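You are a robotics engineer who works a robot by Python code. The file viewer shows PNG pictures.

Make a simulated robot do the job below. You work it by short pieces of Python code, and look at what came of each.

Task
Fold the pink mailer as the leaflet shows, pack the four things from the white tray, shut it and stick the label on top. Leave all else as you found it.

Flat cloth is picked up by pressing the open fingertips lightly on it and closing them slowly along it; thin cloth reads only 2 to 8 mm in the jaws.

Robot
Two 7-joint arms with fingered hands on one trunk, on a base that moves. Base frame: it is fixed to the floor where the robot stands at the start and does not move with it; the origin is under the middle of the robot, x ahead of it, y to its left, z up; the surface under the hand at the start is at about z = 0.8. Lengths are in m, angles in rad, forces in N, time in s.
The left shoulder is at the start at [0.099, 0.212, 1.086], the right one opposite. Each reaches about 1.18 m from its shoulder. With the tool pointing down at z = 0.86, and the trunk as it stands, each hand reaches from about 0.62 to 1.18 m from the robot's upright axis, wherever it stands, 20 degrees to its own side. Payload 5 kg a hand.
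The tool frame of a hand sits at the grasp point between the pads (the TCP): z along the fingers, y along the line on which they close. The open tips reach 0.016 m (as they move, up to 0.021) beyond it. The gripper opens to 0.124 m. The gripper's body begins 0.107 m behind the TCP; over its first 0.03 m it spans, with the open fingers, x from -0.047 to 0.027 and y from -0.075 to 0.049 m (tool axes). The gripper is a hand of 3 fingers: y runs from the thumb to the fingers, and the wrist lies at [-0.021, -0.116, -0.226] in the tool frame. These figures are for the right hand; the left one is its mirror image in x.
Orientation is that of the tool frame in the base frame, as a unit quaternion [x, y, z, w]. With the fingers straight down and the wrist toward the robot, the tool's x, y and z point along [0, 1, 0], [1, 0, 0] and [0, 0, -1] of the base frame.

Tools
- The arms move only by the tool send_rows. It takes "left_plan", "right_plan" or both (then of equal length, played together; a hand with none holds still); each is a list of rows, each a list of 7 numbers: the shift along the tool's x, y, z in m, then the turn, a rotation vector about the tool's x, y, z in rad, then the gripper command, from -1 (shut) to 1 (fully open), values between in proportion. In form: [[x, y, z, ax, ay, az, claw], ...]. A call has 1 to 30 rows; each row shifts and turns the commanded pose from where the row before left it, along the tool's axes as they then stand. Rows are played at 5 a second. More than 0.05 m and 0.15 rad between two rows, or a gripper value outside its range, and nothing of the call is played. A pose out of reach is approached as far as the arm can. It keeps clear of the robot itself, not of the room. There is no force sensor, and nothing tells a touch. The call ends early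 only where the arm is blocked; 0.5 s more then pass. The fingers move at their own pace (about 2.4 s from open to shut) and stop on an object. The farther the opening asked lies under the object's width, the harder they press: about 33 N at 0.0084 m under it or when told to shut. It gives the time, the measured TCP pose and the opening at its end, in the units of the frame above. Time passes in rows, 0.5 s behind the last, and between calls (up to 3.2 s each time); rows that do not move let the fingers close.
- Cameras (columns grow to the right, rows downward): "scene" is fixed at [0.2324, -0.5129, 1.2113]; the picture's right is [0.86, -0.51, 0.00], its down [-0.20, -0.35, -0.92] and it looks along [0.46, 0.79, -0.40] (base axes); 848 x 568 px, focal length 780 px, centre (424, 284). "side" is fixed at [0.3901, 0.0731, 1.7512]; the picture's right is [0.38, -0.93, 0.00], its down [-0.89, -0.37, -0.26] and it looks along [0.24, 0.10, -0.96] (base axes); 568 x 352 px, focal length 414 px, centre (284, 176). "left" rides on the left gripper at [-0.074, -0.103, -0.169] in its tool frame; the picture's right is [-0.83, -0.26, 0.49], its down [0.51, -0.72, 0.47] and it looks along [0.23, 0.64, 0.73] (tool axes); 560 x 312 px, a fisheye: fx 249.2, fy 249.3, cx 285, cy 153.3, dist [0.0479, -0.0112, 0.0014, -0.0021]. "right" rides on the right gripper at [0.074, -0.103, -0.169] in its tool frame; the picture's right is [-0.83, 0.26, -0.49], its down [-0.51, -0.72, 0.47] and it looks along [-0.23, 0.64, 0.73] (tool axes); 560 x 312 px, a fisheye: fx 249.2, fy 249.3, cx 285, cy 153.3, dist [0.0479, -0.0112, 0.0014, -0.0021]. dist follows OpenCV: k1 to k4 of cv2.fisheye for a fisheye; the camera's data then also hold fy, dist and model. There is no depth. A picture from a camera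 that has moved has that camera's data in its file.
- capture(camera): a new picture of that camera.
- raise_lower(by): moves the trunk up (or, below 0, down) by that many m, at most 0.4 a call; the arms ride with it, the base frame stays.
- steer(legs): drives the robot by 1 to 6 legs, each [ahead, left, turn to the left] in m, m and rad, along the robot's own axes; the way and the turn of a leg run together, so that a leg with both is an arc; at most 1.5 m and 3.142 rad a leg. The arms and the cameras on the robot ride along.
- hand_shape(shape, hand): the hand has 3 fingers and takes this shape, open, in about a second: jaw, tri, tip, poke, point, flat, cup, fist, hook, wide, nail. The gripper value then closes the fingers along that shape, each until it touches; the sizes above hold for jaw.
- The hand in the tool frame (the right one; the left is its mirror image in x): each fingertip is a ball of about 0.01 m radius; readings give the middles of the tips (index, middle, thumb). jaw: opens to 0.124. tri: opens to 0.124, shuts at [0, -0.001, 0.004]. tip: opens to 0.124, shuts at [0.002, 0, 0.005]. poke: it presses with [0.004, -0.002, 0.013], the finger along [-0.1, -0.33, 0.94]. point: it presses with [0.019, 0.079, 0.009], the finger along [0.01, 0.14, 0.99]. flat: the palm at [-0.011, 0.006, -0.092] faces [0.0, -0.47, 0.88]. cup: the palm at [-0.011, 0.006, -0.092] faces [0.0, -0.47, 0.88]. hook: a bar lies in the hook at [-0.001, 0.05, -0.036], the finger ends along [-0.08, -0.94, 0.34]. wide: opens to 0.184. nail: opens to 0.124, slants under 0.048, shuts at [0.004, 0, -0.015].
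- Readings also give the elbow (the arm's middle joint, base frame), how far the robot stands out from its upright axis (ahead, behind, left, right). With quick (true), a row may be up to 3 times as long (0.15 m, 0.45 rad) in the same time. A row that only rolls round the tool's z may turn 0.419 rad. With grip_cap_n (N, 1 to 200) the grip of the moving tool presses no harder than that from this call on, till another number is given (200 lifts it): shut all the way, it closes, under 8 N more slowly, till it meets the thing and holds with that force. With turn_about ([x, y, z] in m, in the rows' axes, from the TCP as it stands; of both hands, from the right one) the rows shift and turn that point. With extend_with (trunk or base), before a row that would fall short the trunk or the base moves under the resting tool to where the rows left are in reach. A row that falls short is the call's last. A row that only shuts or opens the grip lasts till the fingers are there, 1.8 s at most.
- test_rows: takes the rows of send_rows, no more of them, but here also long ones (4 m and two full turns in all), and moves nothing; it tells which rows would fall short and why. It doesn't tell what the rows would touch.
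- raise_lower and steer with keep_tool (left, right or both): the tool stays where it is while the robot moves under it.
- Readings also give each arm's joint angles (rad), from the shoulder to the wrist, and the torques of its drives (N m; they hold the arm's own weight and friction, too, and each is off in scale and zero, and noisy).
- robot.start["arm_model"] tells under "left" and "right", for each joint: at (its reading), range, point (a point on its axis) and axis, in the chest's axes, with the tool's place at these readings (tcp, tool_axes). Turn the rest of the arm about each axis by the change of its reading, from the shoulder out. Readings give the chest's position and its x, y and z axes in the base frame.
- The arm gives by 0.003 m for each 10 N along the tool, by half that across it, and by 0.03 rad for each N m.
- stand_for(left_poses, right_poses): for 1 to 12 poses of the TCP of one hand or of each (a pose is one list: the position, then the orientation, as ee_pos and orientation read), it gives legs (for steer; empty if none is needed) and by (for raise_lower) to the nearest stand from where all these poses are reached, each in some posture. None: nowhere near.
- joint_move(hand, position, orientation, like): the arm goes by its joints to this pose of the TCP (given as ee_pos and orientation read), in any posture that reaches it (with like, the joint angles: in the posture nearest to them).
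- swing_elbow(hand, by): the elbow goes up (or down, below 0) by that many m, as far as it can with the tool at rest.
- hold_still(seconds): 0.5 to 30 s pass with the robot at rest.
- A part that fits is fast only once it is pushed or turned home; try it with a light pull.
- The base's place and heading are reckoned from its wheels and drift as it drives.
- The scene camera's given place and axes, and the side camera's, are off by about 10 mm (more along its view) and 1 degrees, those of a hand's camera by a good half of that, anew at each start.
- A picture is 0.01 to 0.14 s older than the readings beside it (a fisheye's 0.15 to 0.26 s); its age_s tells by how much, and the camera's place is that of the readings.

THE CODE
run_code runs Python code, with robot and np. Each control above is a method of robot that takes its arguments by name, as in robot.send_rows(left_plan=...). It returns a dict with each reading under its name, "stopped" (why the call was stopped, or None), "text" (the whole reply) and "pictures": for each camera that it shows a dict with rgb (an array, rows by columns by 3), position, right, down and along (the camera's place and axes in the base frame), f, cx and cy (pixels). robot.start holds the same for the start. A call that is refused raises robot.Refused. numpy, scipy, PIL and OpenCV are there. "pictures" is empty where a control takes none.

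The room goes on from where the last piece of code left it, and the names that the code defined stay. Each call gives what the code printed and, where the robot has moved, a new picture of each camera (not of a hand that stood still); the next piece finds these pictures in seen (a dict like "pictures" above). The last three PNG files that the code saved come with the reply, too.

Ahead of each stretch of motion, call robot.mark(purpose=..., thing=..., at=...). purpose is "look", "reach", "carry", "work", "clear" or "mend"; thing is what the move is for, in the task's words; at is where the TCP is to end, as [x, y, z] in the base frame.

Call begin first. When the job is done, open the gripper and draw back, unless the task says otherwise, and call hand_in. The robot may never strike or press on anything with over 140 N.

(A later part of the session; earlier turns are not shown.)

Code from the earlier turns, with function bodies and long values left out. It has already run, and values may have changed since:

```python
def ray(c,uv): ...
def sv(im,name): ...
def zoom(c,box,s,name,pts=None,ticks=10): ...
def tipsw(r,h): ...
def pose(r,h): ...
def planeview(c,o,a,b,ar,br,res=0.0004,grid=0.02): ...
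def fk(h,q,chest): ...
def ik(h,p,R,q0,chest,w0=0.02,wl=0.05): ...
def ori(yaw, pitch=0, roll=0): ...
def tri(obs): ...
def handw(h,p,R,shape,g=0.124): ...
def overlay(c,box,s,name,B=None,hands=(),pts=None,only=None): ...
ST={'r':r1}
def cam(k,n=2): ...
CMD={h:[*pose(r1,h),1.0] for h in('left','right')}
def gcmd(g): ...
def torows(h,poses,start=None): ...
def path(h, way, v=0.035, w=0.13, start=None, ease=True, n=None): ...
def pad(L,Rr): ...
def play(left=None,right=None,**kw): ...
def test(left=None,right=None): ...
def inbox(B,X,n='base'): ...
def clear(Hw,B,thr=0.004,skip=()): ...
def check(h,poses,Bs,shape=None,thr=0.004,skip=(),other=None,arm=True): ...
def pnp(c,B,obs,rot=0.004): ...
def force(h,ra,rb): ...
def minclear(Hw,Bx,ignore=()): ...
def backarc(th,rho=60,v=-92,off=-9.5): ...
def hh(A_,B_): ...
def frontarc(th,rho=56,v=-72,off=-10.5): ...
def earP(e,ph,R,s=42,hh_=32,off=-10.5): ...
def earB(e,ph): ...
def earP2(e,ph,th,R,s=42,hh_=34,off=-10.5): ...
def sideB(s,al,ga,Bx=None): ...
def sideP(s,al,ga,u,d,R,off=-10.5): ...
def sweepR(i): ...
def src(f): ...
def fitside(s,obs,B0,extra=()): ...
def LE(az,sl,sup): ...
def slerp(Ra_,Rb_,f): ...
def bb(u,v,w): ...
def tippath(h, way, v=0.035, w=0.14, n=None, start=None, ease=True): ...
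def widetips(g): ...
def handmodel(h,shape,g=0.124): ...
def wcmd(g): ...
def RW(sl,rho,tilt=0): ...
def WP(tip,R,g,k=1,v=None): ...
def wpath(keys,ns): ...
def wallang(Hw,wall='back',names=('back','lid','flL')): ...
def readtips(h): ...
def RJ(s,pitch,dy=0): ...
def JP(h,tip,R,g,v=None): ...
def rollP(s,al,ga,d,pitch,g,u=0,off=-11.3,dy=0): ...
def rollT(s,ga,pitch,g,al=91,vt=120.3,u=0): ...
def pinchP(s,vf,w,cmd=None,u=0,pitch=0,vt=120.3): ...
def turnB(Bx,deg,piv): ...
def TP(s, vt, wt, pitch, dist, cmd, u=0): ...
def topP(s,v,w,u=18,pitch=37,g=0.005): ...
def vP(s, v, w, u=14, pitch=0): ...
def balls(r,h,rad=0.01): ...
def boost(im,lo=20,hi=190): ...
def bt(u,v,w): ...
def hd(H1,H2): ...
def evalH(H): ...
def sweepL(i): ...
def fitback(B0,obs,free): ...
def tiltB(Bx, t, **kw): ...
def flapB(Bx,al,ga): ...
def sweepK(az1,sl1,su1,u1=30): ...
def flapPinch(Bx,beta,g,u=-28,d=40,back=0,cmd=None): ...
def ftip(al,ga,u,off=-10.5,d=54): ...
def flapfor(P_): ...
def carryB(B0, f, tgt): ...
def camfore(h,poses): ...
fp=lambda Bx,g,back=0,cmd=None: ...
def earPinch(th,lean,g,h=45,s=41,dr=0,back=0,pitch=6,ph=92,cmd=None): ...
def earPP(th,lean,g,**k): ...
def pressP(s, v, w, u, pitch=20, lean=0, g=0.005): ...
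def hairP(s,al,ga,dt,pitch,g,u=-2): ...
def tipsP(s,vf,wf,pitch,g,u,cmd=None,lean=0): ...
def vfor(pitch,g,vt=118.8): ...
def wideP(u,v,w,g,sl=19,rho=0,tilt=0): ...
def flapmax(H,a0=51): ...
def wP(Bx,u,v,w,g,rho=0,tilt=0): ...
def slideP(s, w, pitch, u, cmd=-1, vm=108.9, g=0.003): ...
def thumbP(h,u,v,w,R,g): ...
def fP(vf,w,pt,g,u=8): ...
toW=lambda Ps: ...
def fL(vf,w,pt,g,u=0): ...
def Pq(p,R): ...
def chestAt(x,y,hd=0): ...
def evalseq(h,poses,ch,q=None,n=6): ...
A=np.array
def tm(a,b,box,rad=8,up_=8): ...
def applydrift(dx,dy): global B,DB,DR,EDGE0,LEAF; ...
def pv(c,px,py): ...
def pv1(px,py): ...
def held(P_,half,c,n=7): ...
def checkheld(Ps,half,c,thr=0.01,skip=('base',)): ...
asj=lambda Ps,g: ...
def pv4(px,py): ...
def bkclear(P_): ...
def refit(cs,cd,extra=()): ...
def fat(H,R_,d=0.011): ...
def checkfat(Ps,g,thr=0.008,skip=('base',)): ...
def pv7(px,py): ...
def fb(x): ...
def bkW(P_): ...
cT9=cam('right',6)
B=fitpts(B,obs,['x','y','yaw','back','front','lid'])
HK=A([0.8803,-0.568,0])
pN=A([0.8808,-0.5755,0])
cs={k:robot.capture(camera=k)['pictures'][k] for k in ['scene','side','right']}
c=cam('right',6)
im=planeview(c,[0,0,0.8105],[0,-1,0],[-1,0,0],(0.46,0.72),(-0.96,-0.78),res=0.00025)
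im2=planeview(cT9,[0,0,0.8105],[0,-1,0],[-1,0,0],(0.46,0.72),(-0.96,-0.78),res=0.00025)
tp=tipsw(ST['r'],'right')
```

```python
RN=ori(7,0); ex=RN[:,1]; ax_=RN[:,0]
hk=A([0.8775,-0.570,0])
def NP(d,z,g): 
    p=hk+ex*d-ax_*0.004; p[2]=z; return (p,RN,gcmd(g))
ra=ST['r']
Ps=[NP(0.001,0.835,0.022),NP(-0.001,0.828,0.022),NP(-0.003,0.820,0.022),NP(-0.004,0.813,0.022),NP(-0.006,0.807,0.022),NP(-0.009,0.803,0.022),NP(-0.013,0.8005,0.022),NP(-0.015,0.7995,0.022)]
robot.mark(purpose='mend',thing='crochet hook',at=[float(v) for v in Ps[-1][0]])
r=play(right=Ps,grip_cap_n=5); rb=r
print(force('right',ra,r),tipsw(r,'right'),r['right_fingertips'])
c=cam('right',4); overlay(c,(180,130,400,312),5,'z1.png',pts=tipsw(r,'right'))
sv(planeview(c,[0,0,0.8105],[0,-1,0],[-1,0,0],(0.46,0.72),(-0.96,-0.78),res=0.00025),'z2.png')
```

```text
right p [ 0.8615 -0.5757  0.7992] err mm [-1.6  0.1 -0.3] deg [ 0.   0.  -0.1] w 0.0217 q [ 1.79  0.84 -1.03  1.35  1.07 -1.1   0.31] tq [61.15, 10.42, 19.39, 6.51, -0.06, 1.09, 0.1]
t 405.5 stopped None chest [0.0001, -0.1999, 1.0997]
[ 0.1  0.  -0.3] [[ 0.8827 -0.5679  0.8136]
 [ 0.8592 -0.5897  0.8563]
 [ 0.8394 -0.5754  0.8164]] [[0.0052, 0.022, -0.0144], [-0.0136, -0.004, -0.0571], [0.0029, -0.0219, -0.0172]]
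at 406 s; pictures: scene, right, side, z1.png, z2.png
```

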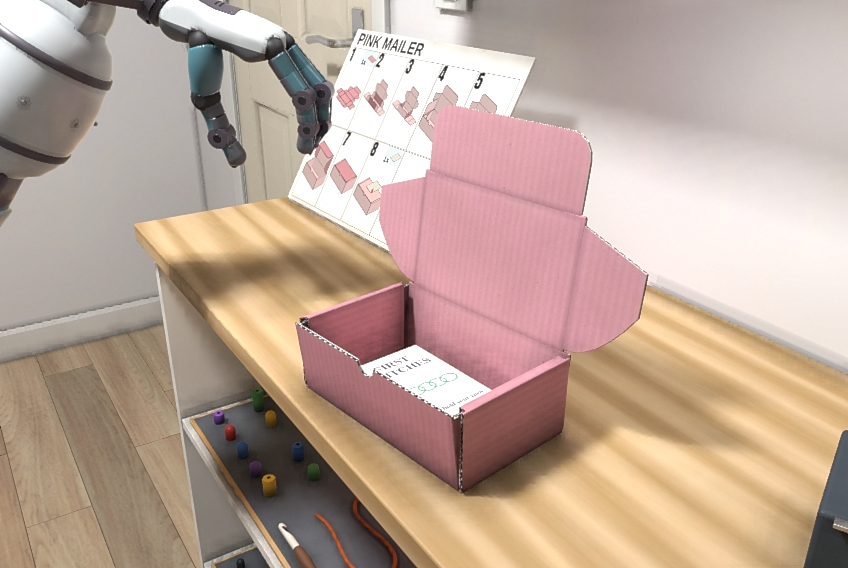

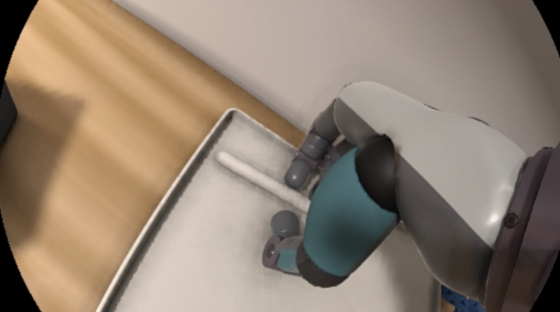

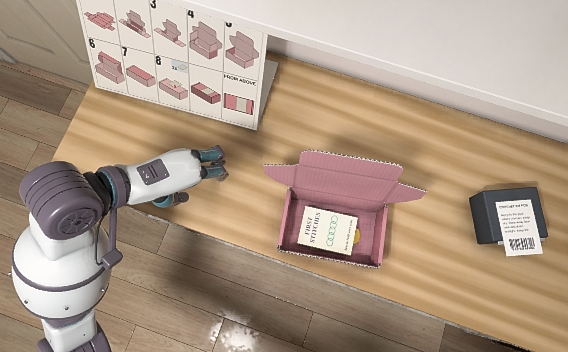

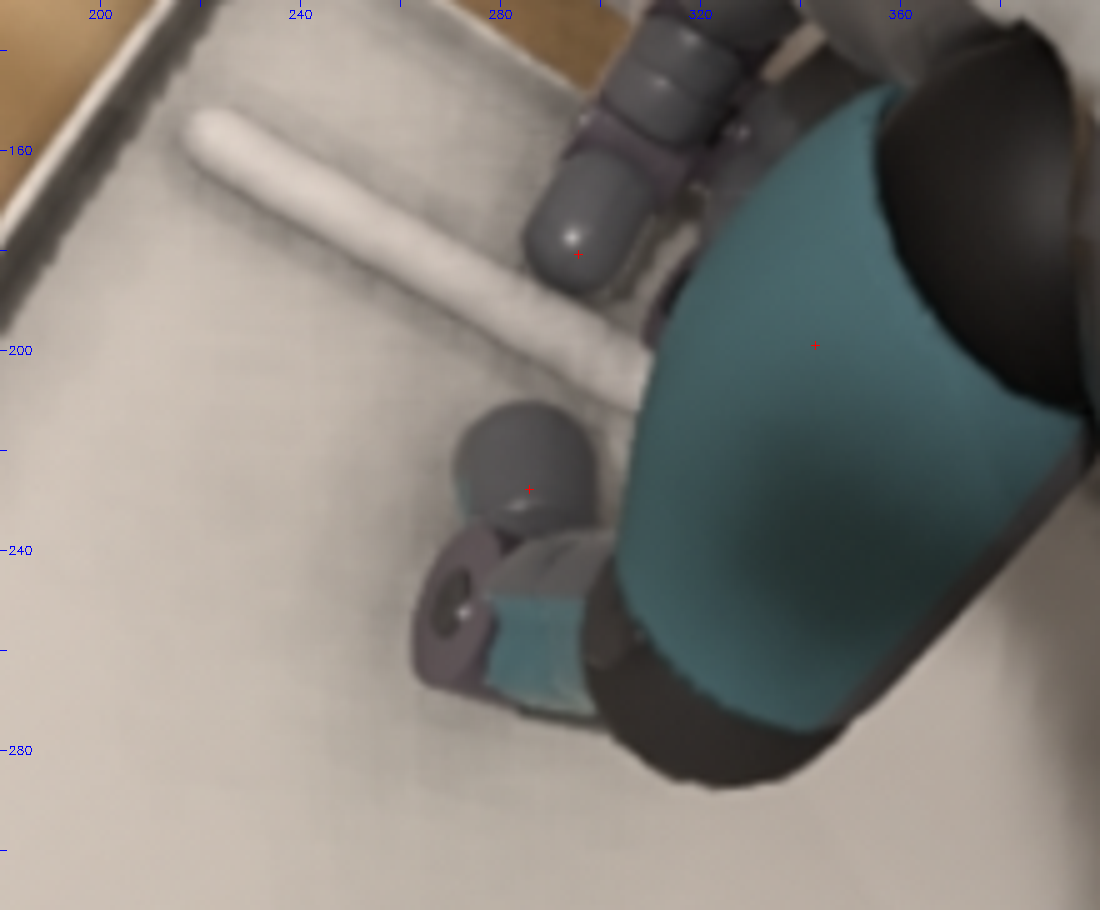

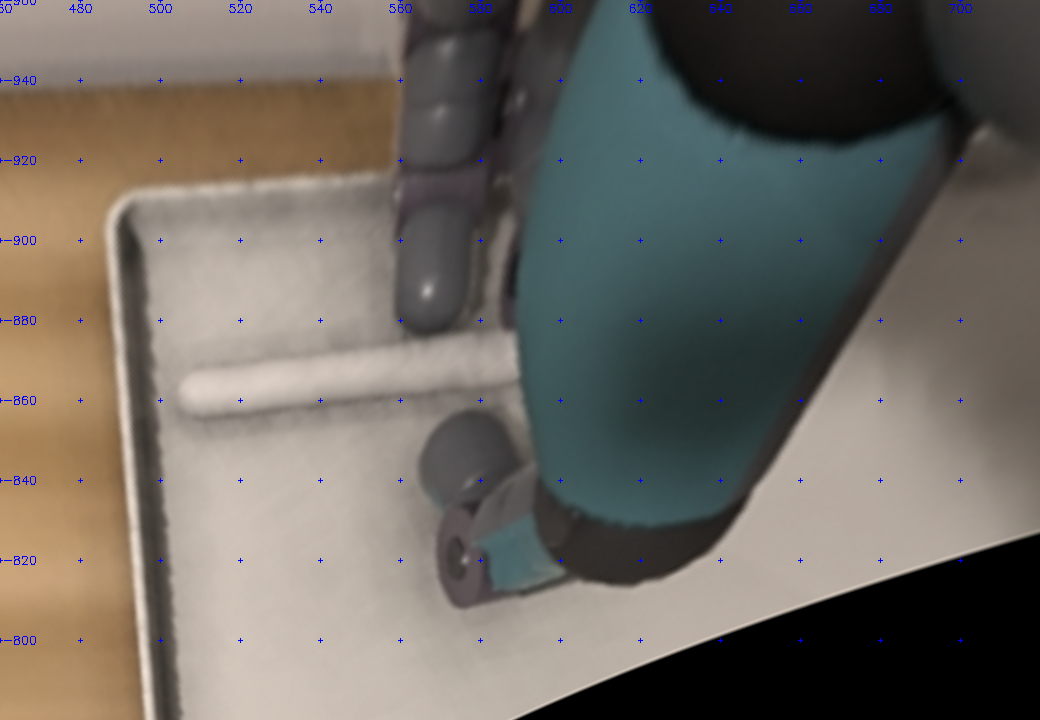

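```python
ra=ST['r']
Ps=[NP(-0.0135,0.797,0.022),NP(-0.012,0.7948,0.022)]
r=play(right=Ps,grip_cap_n=5)
print(force('right',ra,r),tipsw(r,'right'),r['right_fingertips'])
```

```text
right p [ 0.8661 -0.5727  0.7992] err mm [0.  2.7 4.4] deg [ 0.1 -0.4 -0. ] w 0.0218 q [ 1.79  0.84 -1.03  1.34  1.06 -1.1   0.31] tq [54.45, 9.47, 15.88, 5.78, -0.06, 0.75, -0.01]
t 406.3 stopped None chest [-0.0019, -0.2004, 1.1006]
[-3.1 -0.9  7.6] [[ 0.8858 -0.5655  0.8145]
 [ 0.8634 -0.5868  0.8563]
 [ 0.8439 -0.5725  0.8162]] [[0.0048, 0.0205, -0.0151], [-0.0136, -0.004, -0.0571], [0.0029, -0.0219, -0.0172]]
at 406 s; pictures: scene, side
```

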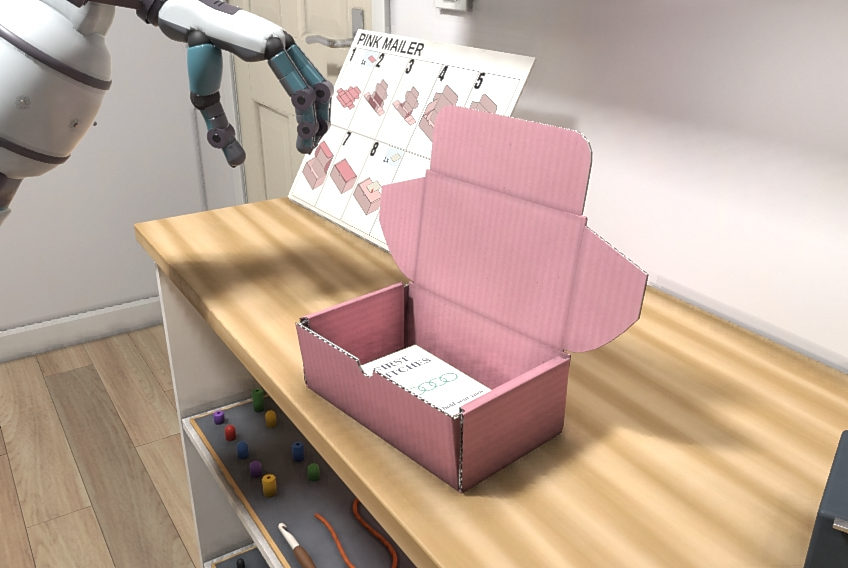

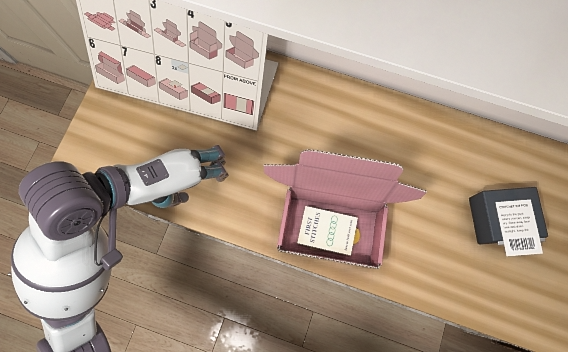

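```python
p,R,_=CMD['right']
robot.mark(purpose='reach',thing='crochet hook',at=[float(v) for v in p])
r=play(right=[(p,R,-1.0)],grip_cap_n=5)
print(force('right',ra,r),tipsw(r,'right'),r['right_fingertips'])
c=cam('right',4); overlay(c,(180,130,400,312),5,'z1.png',pts=tipsw(r,'right'))
```

```text
right p [ 0.8653 -0.5737  0.7986] err mm [-0.8  1.7  3.8] deg [ 0.2 -0.3  0.1] w 0.011 q [ 1.79  0.84 -1.03  1.34  1.07 -1.1   0.3 ] tq [55.71, 8.68, 15.73, 4.84, 0.02, 0.24, -0.09]
t 407.1 stopped None chest [-0.0015, -0.2002, 1.1006]
[-0.4 -0.3  7. ] [[ 0.8768 -0.5659  0.8136]
 [ 0.8627 -0.5879  0.8556]
 [ 0.8491 -0.5723  0.8161]] [[0.0064, 0.0125, -0.0149], [-0.0136, -0.004, -0.0571], [0.0034, -0.0158, -0.0176]]
at 407 s; pictures: scene, right, side, z1.png
```

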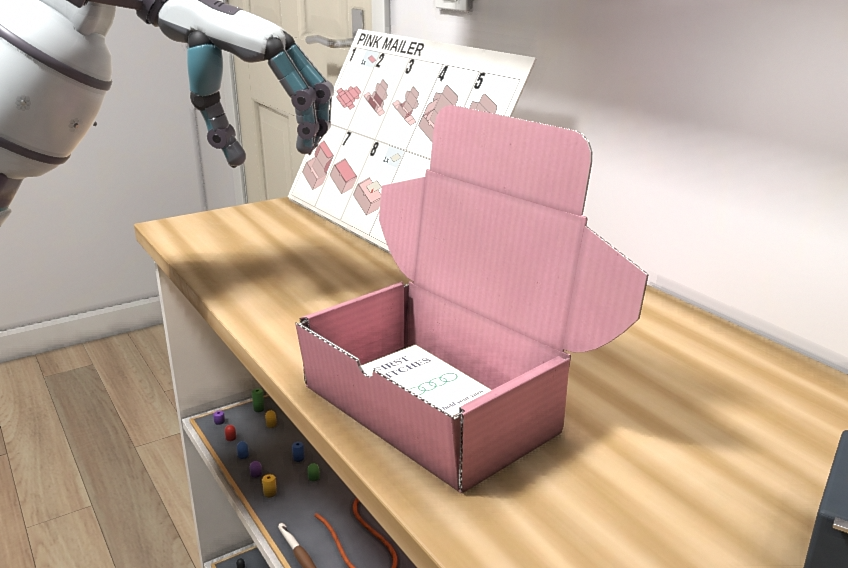

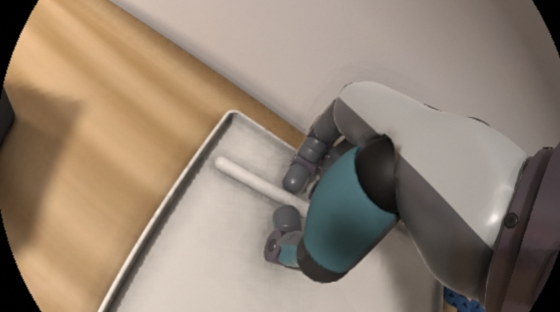

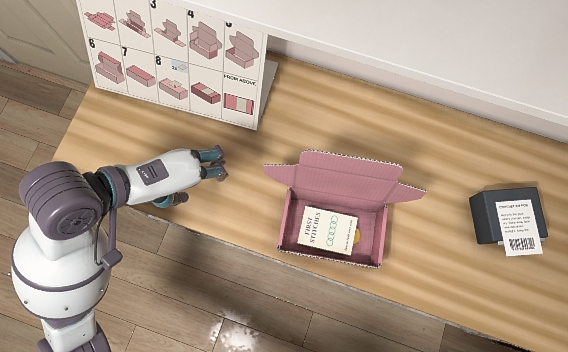

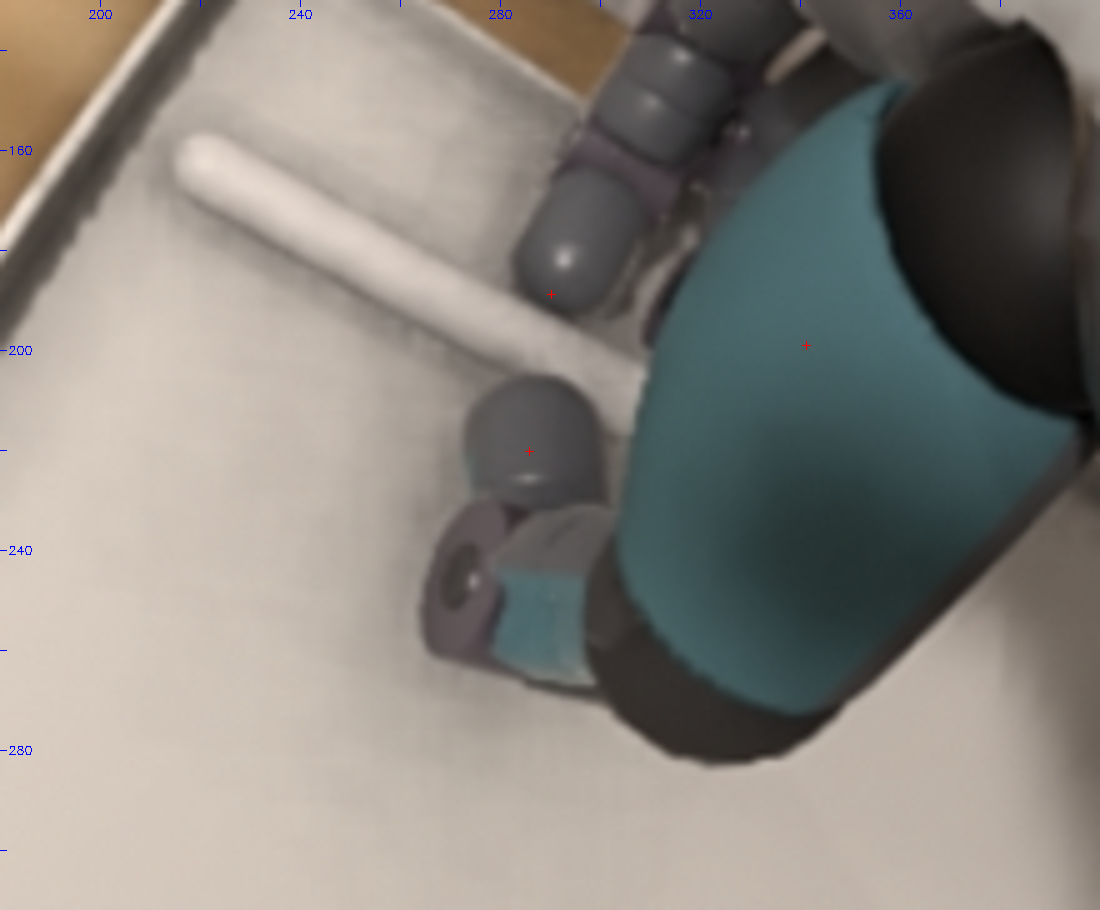

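```python
p,R,_=CMD['right']
Ps=[(p+A([0,0,0.008*k]),R,-1.0) for k in range(1,6)]
robot.mark(purpose='carry',thing='crochet hook',at=[float(v) for v in Ps[-1][0]])
r=play(right=Ps,grip_cap_n=5)
print(tipsw(r,'right'),r['right_fingertips'])
c=cam('right',4); cH=c; overlay(c,(180,130,400,312),5,'z1.png',pts=tipsw(r,'right'))
```

```text
right p [ 0.8651 -0.5743  0.8358] err mm [-1.   1.1  1. ] deg [-0.1 -0.1  0.1] w 0.0049 q [ 1.85  0.85 -1.04  1.35  1.09 -1.15  0.31] tq [60.4, 8.11, 18.98, 5.09, -0.02, 1.01, 0.09]
t 408.5 stopped None chest [0.0007, -0.1993, 1.0982]
[[ 0.8755 -0.5669  0.8507]
 [ 0.8641 -0.5876  0.9052]
 [ 0.8494 -0.5731  0.8527]] [[0.006, 0.0112, -0.0149], [-0.0132, -0.0025, -0.0694], [0.0031, -0.0154, -0.0169]]
at 408 s; pictures: scene, right, side, z1.png
```

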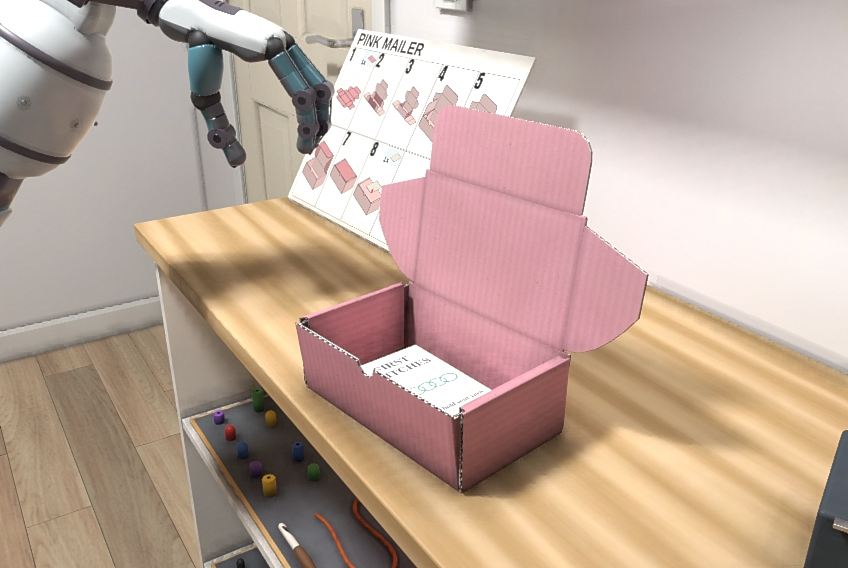

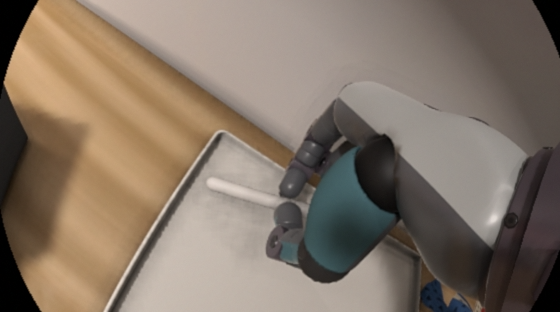

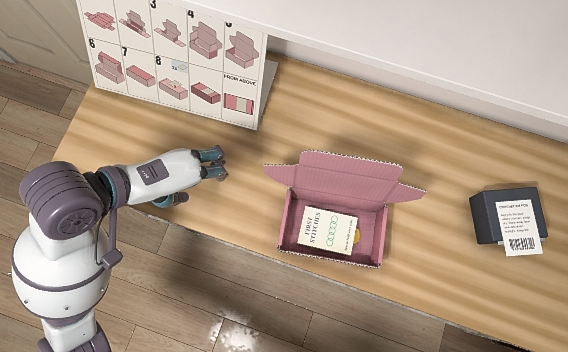

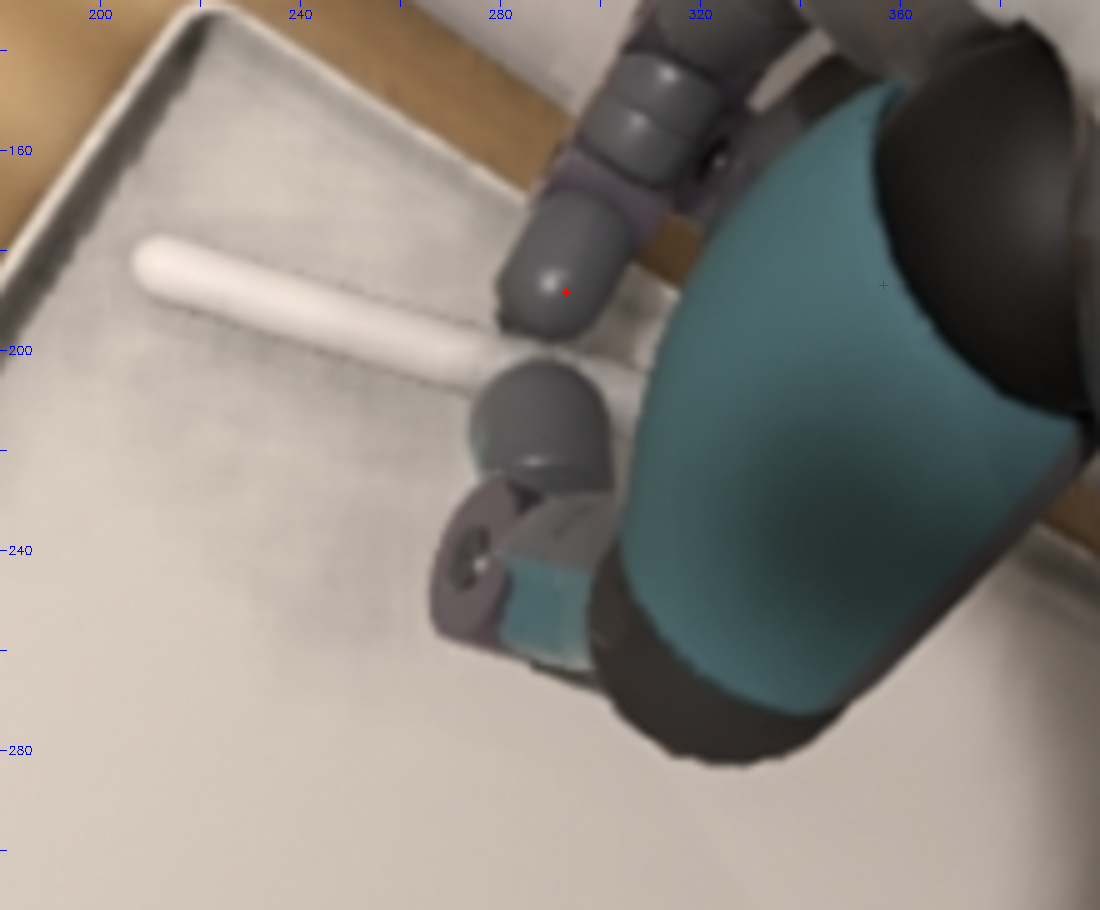

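```python
p,R=pose(ST['r'],'right')
for nm,uv in (('end',(212,182.5)),('mid',(250,193)),('near',(276,201)),('past',(304,208))):
    d=ray(cH,uv)[0]; o=A(cH['position'])
    print(nm,[ (np.round((o+d*t-p)@R*1000,1).tolist(),round(float((o+d*t)[2]),3)) for t in (0.18,0.19,0.20,0.21,0.22)])
ims=[planeview(cH,p+R@A([0,0,z]),-R[:,0],-R[:,1],(-0.09,0.09),(-0.05,0.05),res=0.0002) for z in(-0.009,)]
sv(ims[0],'z1.png')
sv(boost(cH['rgb']) if False else cH['rgb'],'z2.png')
```

```text
end [([64.4, -16.2, -9.8], 0.845), ([64.0, -11.6, -0.9], 0.837), ([63.6, -7.0, 8.0], 0.828), ([63.3, -2.4, 16.9], 0.819), ([62.9, 2.1, 25.7], 0.81)]
mid [([37.2, -11.8, -15.7], 0.851), ([35.4, -7.0, -7.1], 0.843), ([33.5, -2.1, 1.4], 0.834), ([31.6, 2.7, 10.0], 0.826), ([29.7, 7.6, 18.5], 0.817)]
near [([18.7, -10.7, -21.6], 0.857), ([15.8, -5.8, -13.4], 0.849), ([12.9, -0.9, -5.1], 0.841), ([10.0, 4.0, 3.1], 0.833), ([7.1, 8.9, 11.3], 0.825)]
past [([-0.1, -9.9, -30.1], 0.866), ([-4.0, -5.0, -22.4], 0.858), ([-8.0, -0.0, -14.6], 0.85), ([-11.9, 4.9, -6.9], 0.843), ([-15.9, 9.8, 0.9], 0.835)]
at 408 s; pictures: z1.png, z2.png
```

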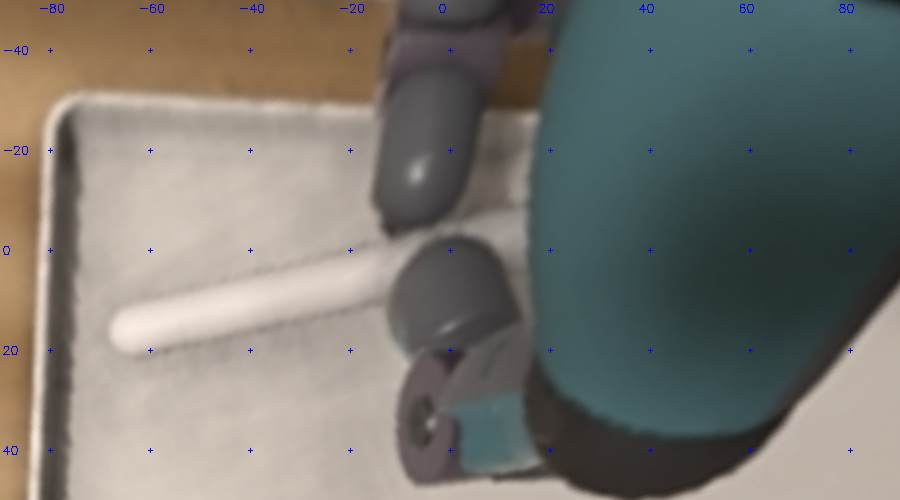

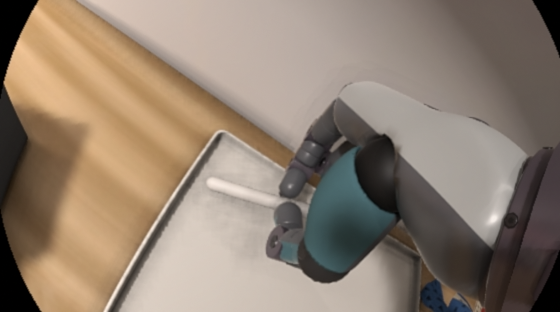

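```python
p,R,_=CMD['right']
Ps=[(p+A([-0.002*k*k/3,0.0006*k*k,0.009*k]),R,-1.0) for k in range(1,7)]
robot.mark(purpose='carry',thing='crochet hook',at=[float(v) for v in Ps[-1][0]])
r=play(right=Ps,grip_cap_n=5)
print(tipsw(r,'right'),r['right_fingertips'])
c=cam('right',4); cH2=c; overlay(c,(180,130,400,312),5,'z1.png',pts=tipsw(r,'right'))
```

```text
right p [ 0.842  -0.5534  0.8891] err mm [-0.1  0.4  0.3] deg [-0.1 -0.1  0.1] w 0.0049 q [ 1.88  0.87 -1.01  1.45  1.09 -1.25  0.37] tq [61.32, 7.29, 19.75, 4.8, -0.19, 1.0, 0.03]
t 410.2 stopped None chest [0.001, -0.1994, 1.0981]
[[ 0.8524 -0.546   0.904 ]
 [ 0.841  -0.5667  0.9585]
 [ 0.8263 -0.5522  0.906 ]] [[0.006, 0.0112, -0.0149], [-0.0132, -0.0025, -0.0694], [0.0031, -0.0154, -0.0169]]
at 410 s; pictures: scene, right, side, z1.png
```

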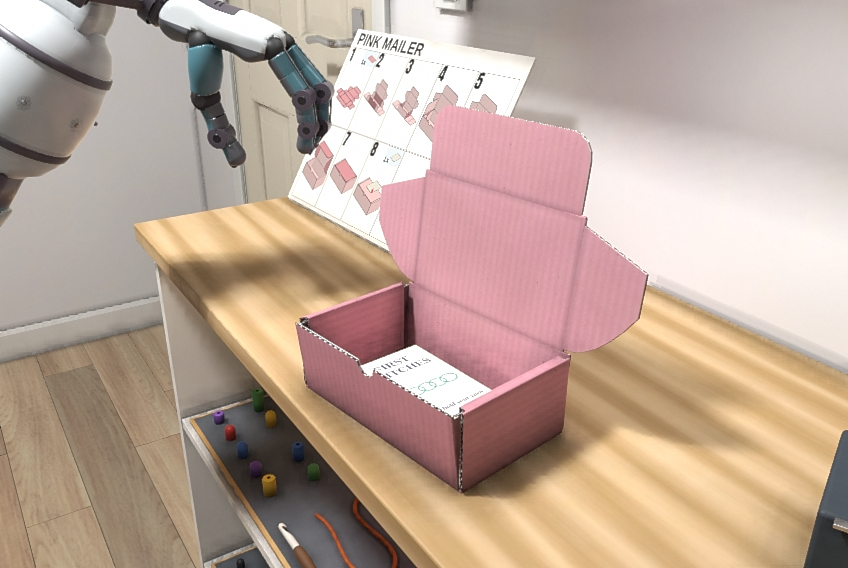

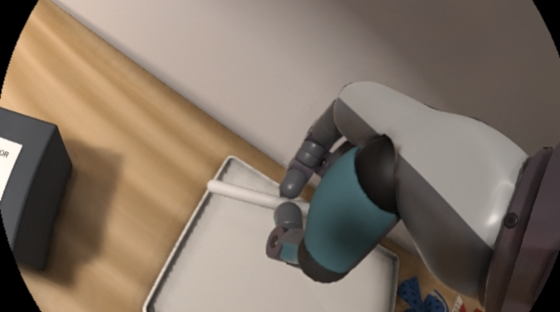

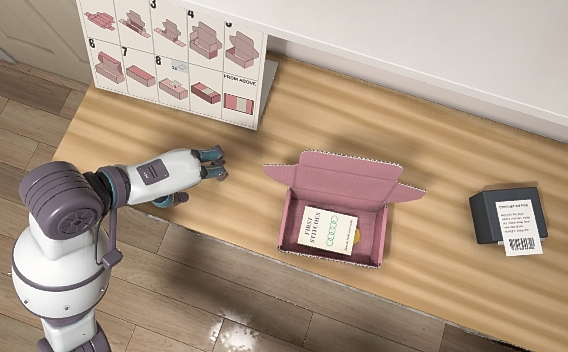

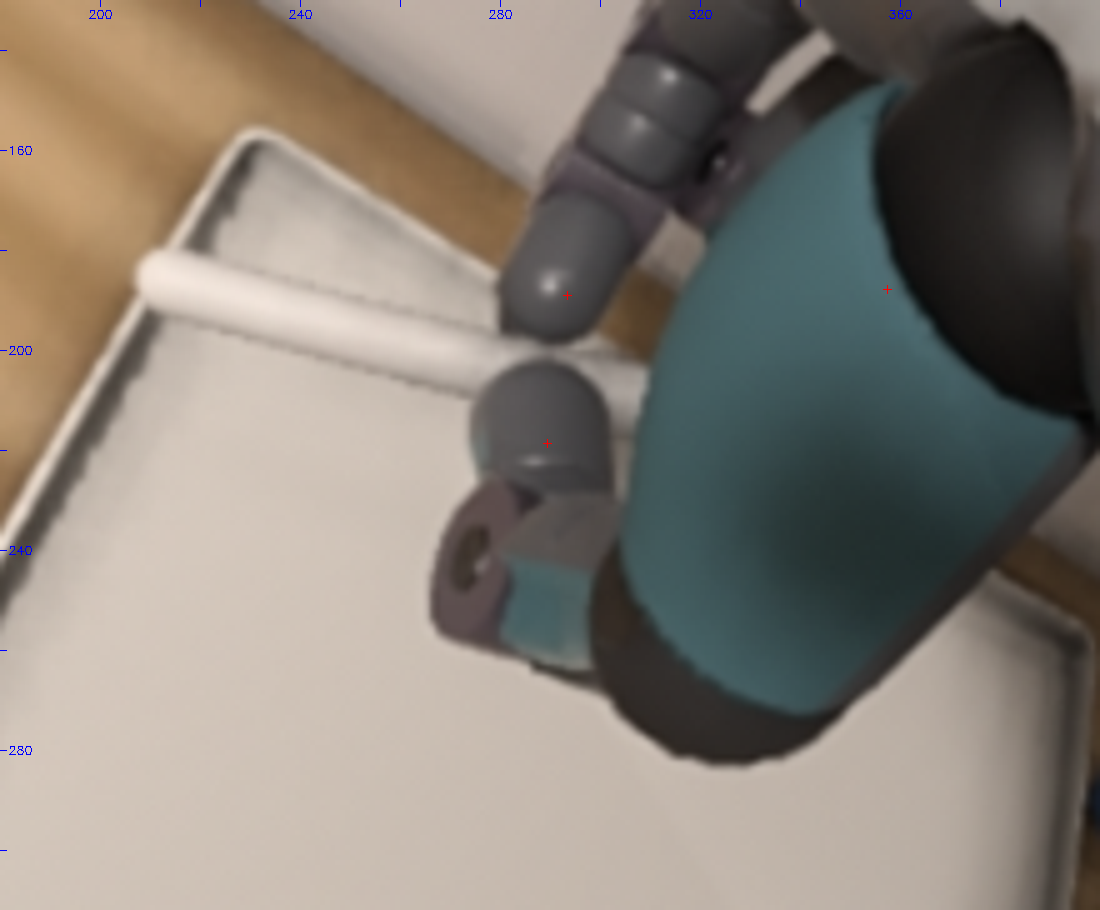

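```python
RHB=ori(B['yaw'],0)
way=[(A([0.79,-0.51,0.95]),ori(8,0),-1.0),(A([0.62,-0.27,0.97]),ori(10,0),-1.0),(bb(-5,-110,150),RHB,-1.0),(bb(-3,-10,125),RHB,-1.0)]
Ps=path('right',way,v=0.033)
print(len(Ps)); check('right',Ps,B,shape='jaw',thr=0.015); print(camfore('right',Ps)); test(right=Ps)
```

```text
22
right 22 {}
   q range [ 1.89  0.19 -1.45  1.49  1.   -1.69  0.39] [ 2.23  0.91 -1.    2.13  1.11 -1.27  1.52]
[112, 112, 112, 112, 112, 112, 112, 112, 112, 112, 112, 112, 112, 112, 112, 112, 112, 112, 112, 112, 112, 112]
every row is in reach
right fingertips at the last pose, as now bent (base frame): [[0.548, 0.021, 0.941], [0.538, -0.001, 0.995], [0.523, 0.012, 0.943]]
at 410 s; pictures: scene, side
```

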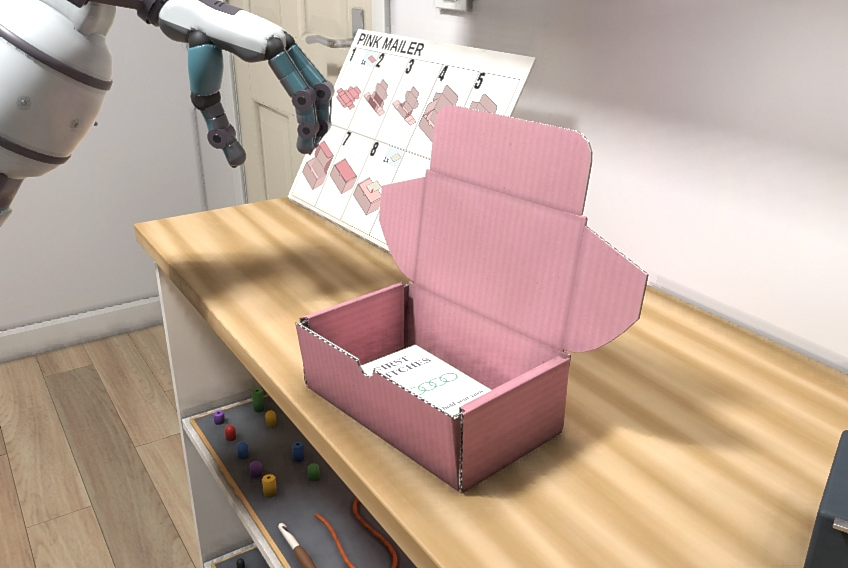

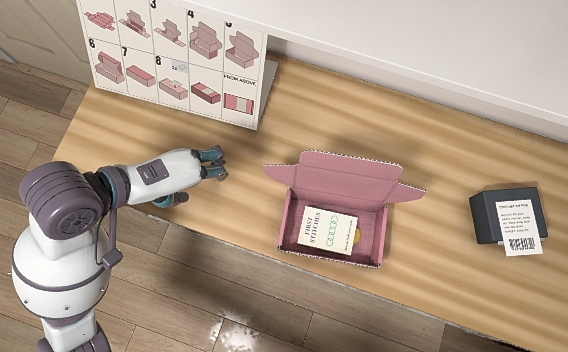

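```python
robot.mark(purpose='carry',thing='crochet hook',at=[float(v) for v in bb(0,8,25)])
r=play(right=Ps,grip_cap_n=5)
print(tipsw(r,'right'),r['right_fingertips'])
cS=cam('scene',3); cD=cam('side',3); c=cam('right',3); cH3=c
zoom(cS,(300,130,620,450),3,'z1.png',ticks=20); overlay(c,(180,130,400,312),4,'z2.png',pts=tipsw(r,'right')); zoom(cD,(250,150,430,300),5,'z3.png')
```

```text
right p [0.5392 0.0113 0.9257] err mm [-0.8 -0.1 -1.1] deg [ 0.1 -0.1 -0. ] w 0.0039 q [ 2.18  0.18 -1.41  1.98  0.96 -1.7   1.49] tq [56.19, -0.63, 20.58, 0.38, -0.87, 0.27, 0.06]
t 415.2 stopped None chest [0.0001, -0.2, 1.0975]
[[ 0.5485  0.0189  0.9399]
 [ 0.5394 -0.0022  0.9951]
 [ 0.5235  0.0112  0.9426]] [[0.0056, 0.0107, -0.0142], [-0.0132, -0.0025, -0.0694], [0.0031, -0.0154, -0.0169]]
at 415 s; pictures: scene, right, side, z1.png, z2.png, z3.png
```

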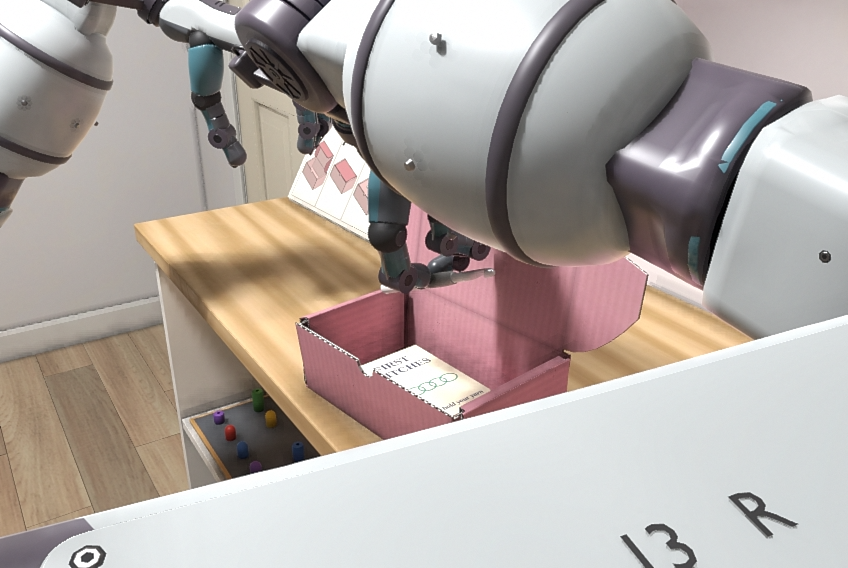

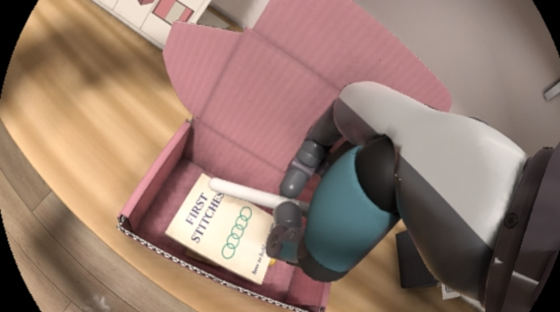

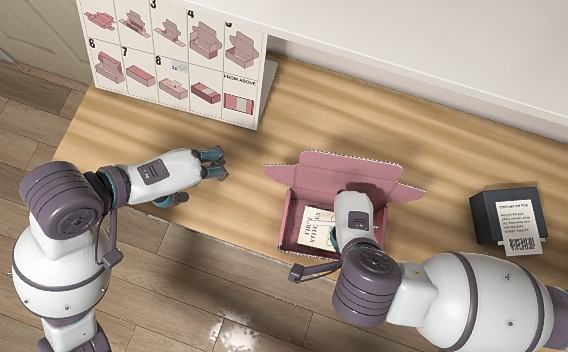

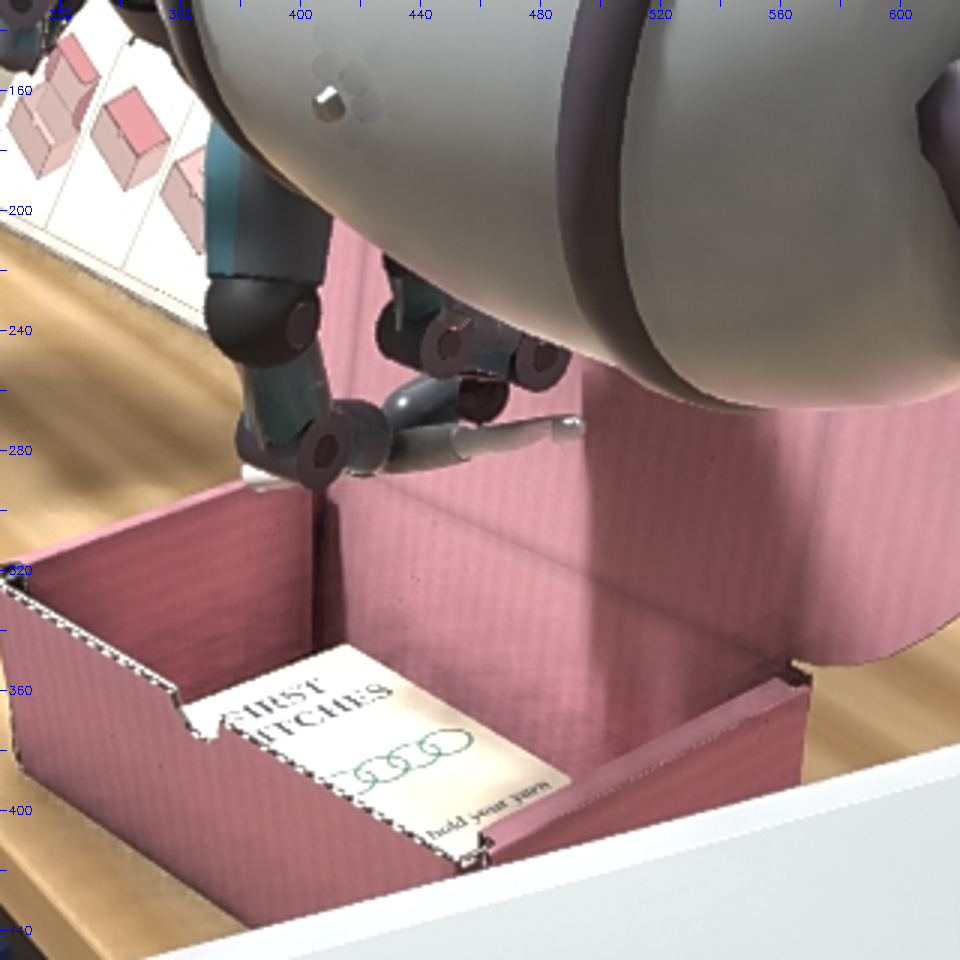

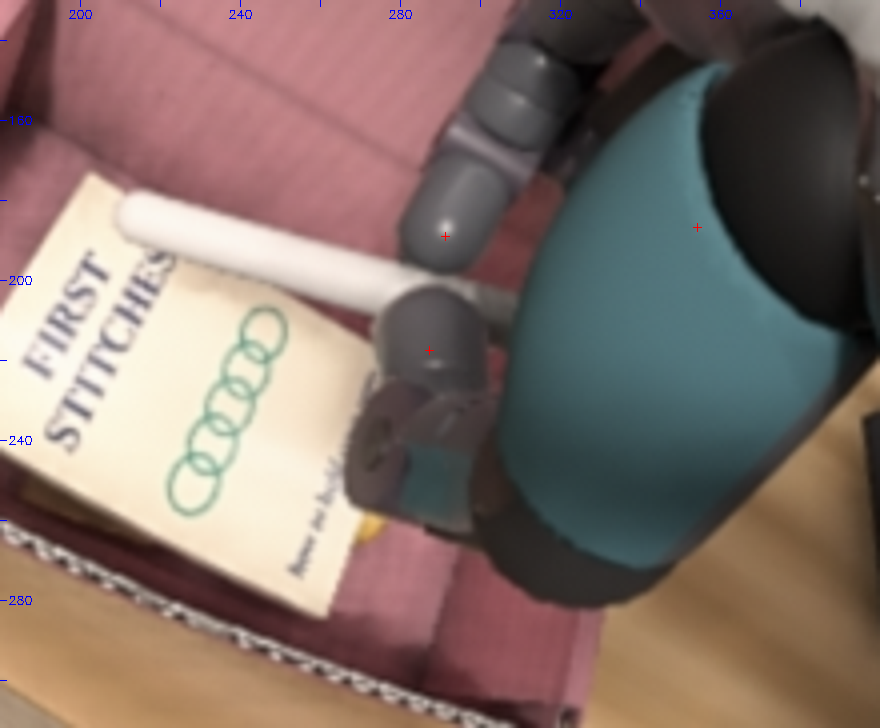

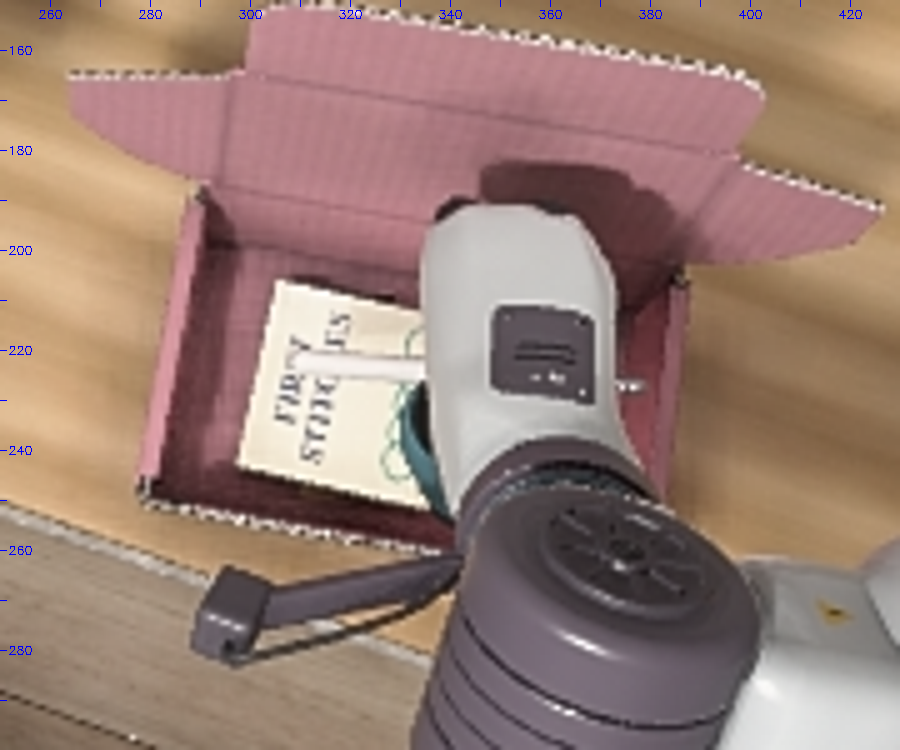

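```python
p,R=pose(ST['r'],'right')
E1,e=tri([(cS,(384,289.5)),(cD,(310,222)),(cH3,(213,184))]); print(e,inbox(B,E1),(E1-p)@R*1000)
E2,e=tri([(cS,(493,272)),(cD,(378,227))]); print(e,inbox(B,E2),(E2-p)@R*1000,np.linalg.norm(E1-E2))
def onplane(c,uv,o,n):
    d=ray(c,uv)[0]; oc=A(c['position']); return oc+d*((o-oc)@n)/(d@n)
for nm,uv,x in(('thumb IP outer',(378,276),0.0),('thumb IP centre',(407,281),-0.012),('thumb MCP outer',(368,235),0.0),('thumb base outer',(368,195),0.0),('mid PIP c',(480,250),-0.025),('mid PIP outer',(490,249),-0.018),('mid DIP',(448,244),-0.025),('idx DIP',(460,262),0.002),('thumb bottom',(403,292),-0.005)):
    X=onplane(cS,uv,p+R[:,0]*x,R[:,0]); print(nm,np.round((X-p)@R*1000))
X=onplane(cD,(350,190),p+R[:,2]*-0.10,R[:,2]); print('MCP far edge',np.round((X-p)@R*1000))
X=onplane(cD,(341,189),p+R[:,2]*-0.05,R[:,2]); print('idx PIP far edge',np.round((X-p)@R*1000))
bk=[tri([(cS,(415,345)),(cD,(305.5,206)),(cH3,(203,173))])]
print([(inbox(B,X),e) for X,e in bk])
```

```text
[1.3, 0.2, 1.2] [ -6.7077  51.3388 105.2261] [61.2751 -2.947  18.7466]
[0.9, 0.4] [ -1.687  -75.7964 160.5535] [-65.7877   2.2228 -36.7332] 0.13874323821871676
thumb IP outer [ -0. -59. -30.]
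thumb IP centre [-12. -39. -24.]
thumb MCP outer [ -0. -68. -67.]
thumb base outer [ -0. -66. -99.]
mid PIP c [-25.  30. -36.]
mid PIP outer [-18.  50. -30.]
mid DIP [-25.  -7. -51.]
idx DIP [  2.  34. -16.]
thumb bottom [ -5. -38. -11.]
MCP far edge [   4.   47. -100.]
idx PIP far edge [ 15.  59. -50.]
[(array([40.8411, 64.3826, 25.025 ]), [0.4, 0.2, 0.6])]
at 415 s; pictures: none, as the robot has not moved
```

```python
zoom(cH3,(140,160,340,312),6,'z1.png'); zoom(cs['side'],(270,180,400,280),8,'z2.png'); zoom(cs['scene'],(340,330,520,430),6,'z3.png')
```

```text
at 415 s; pictures: z1.png, z2.png, z3.png
```

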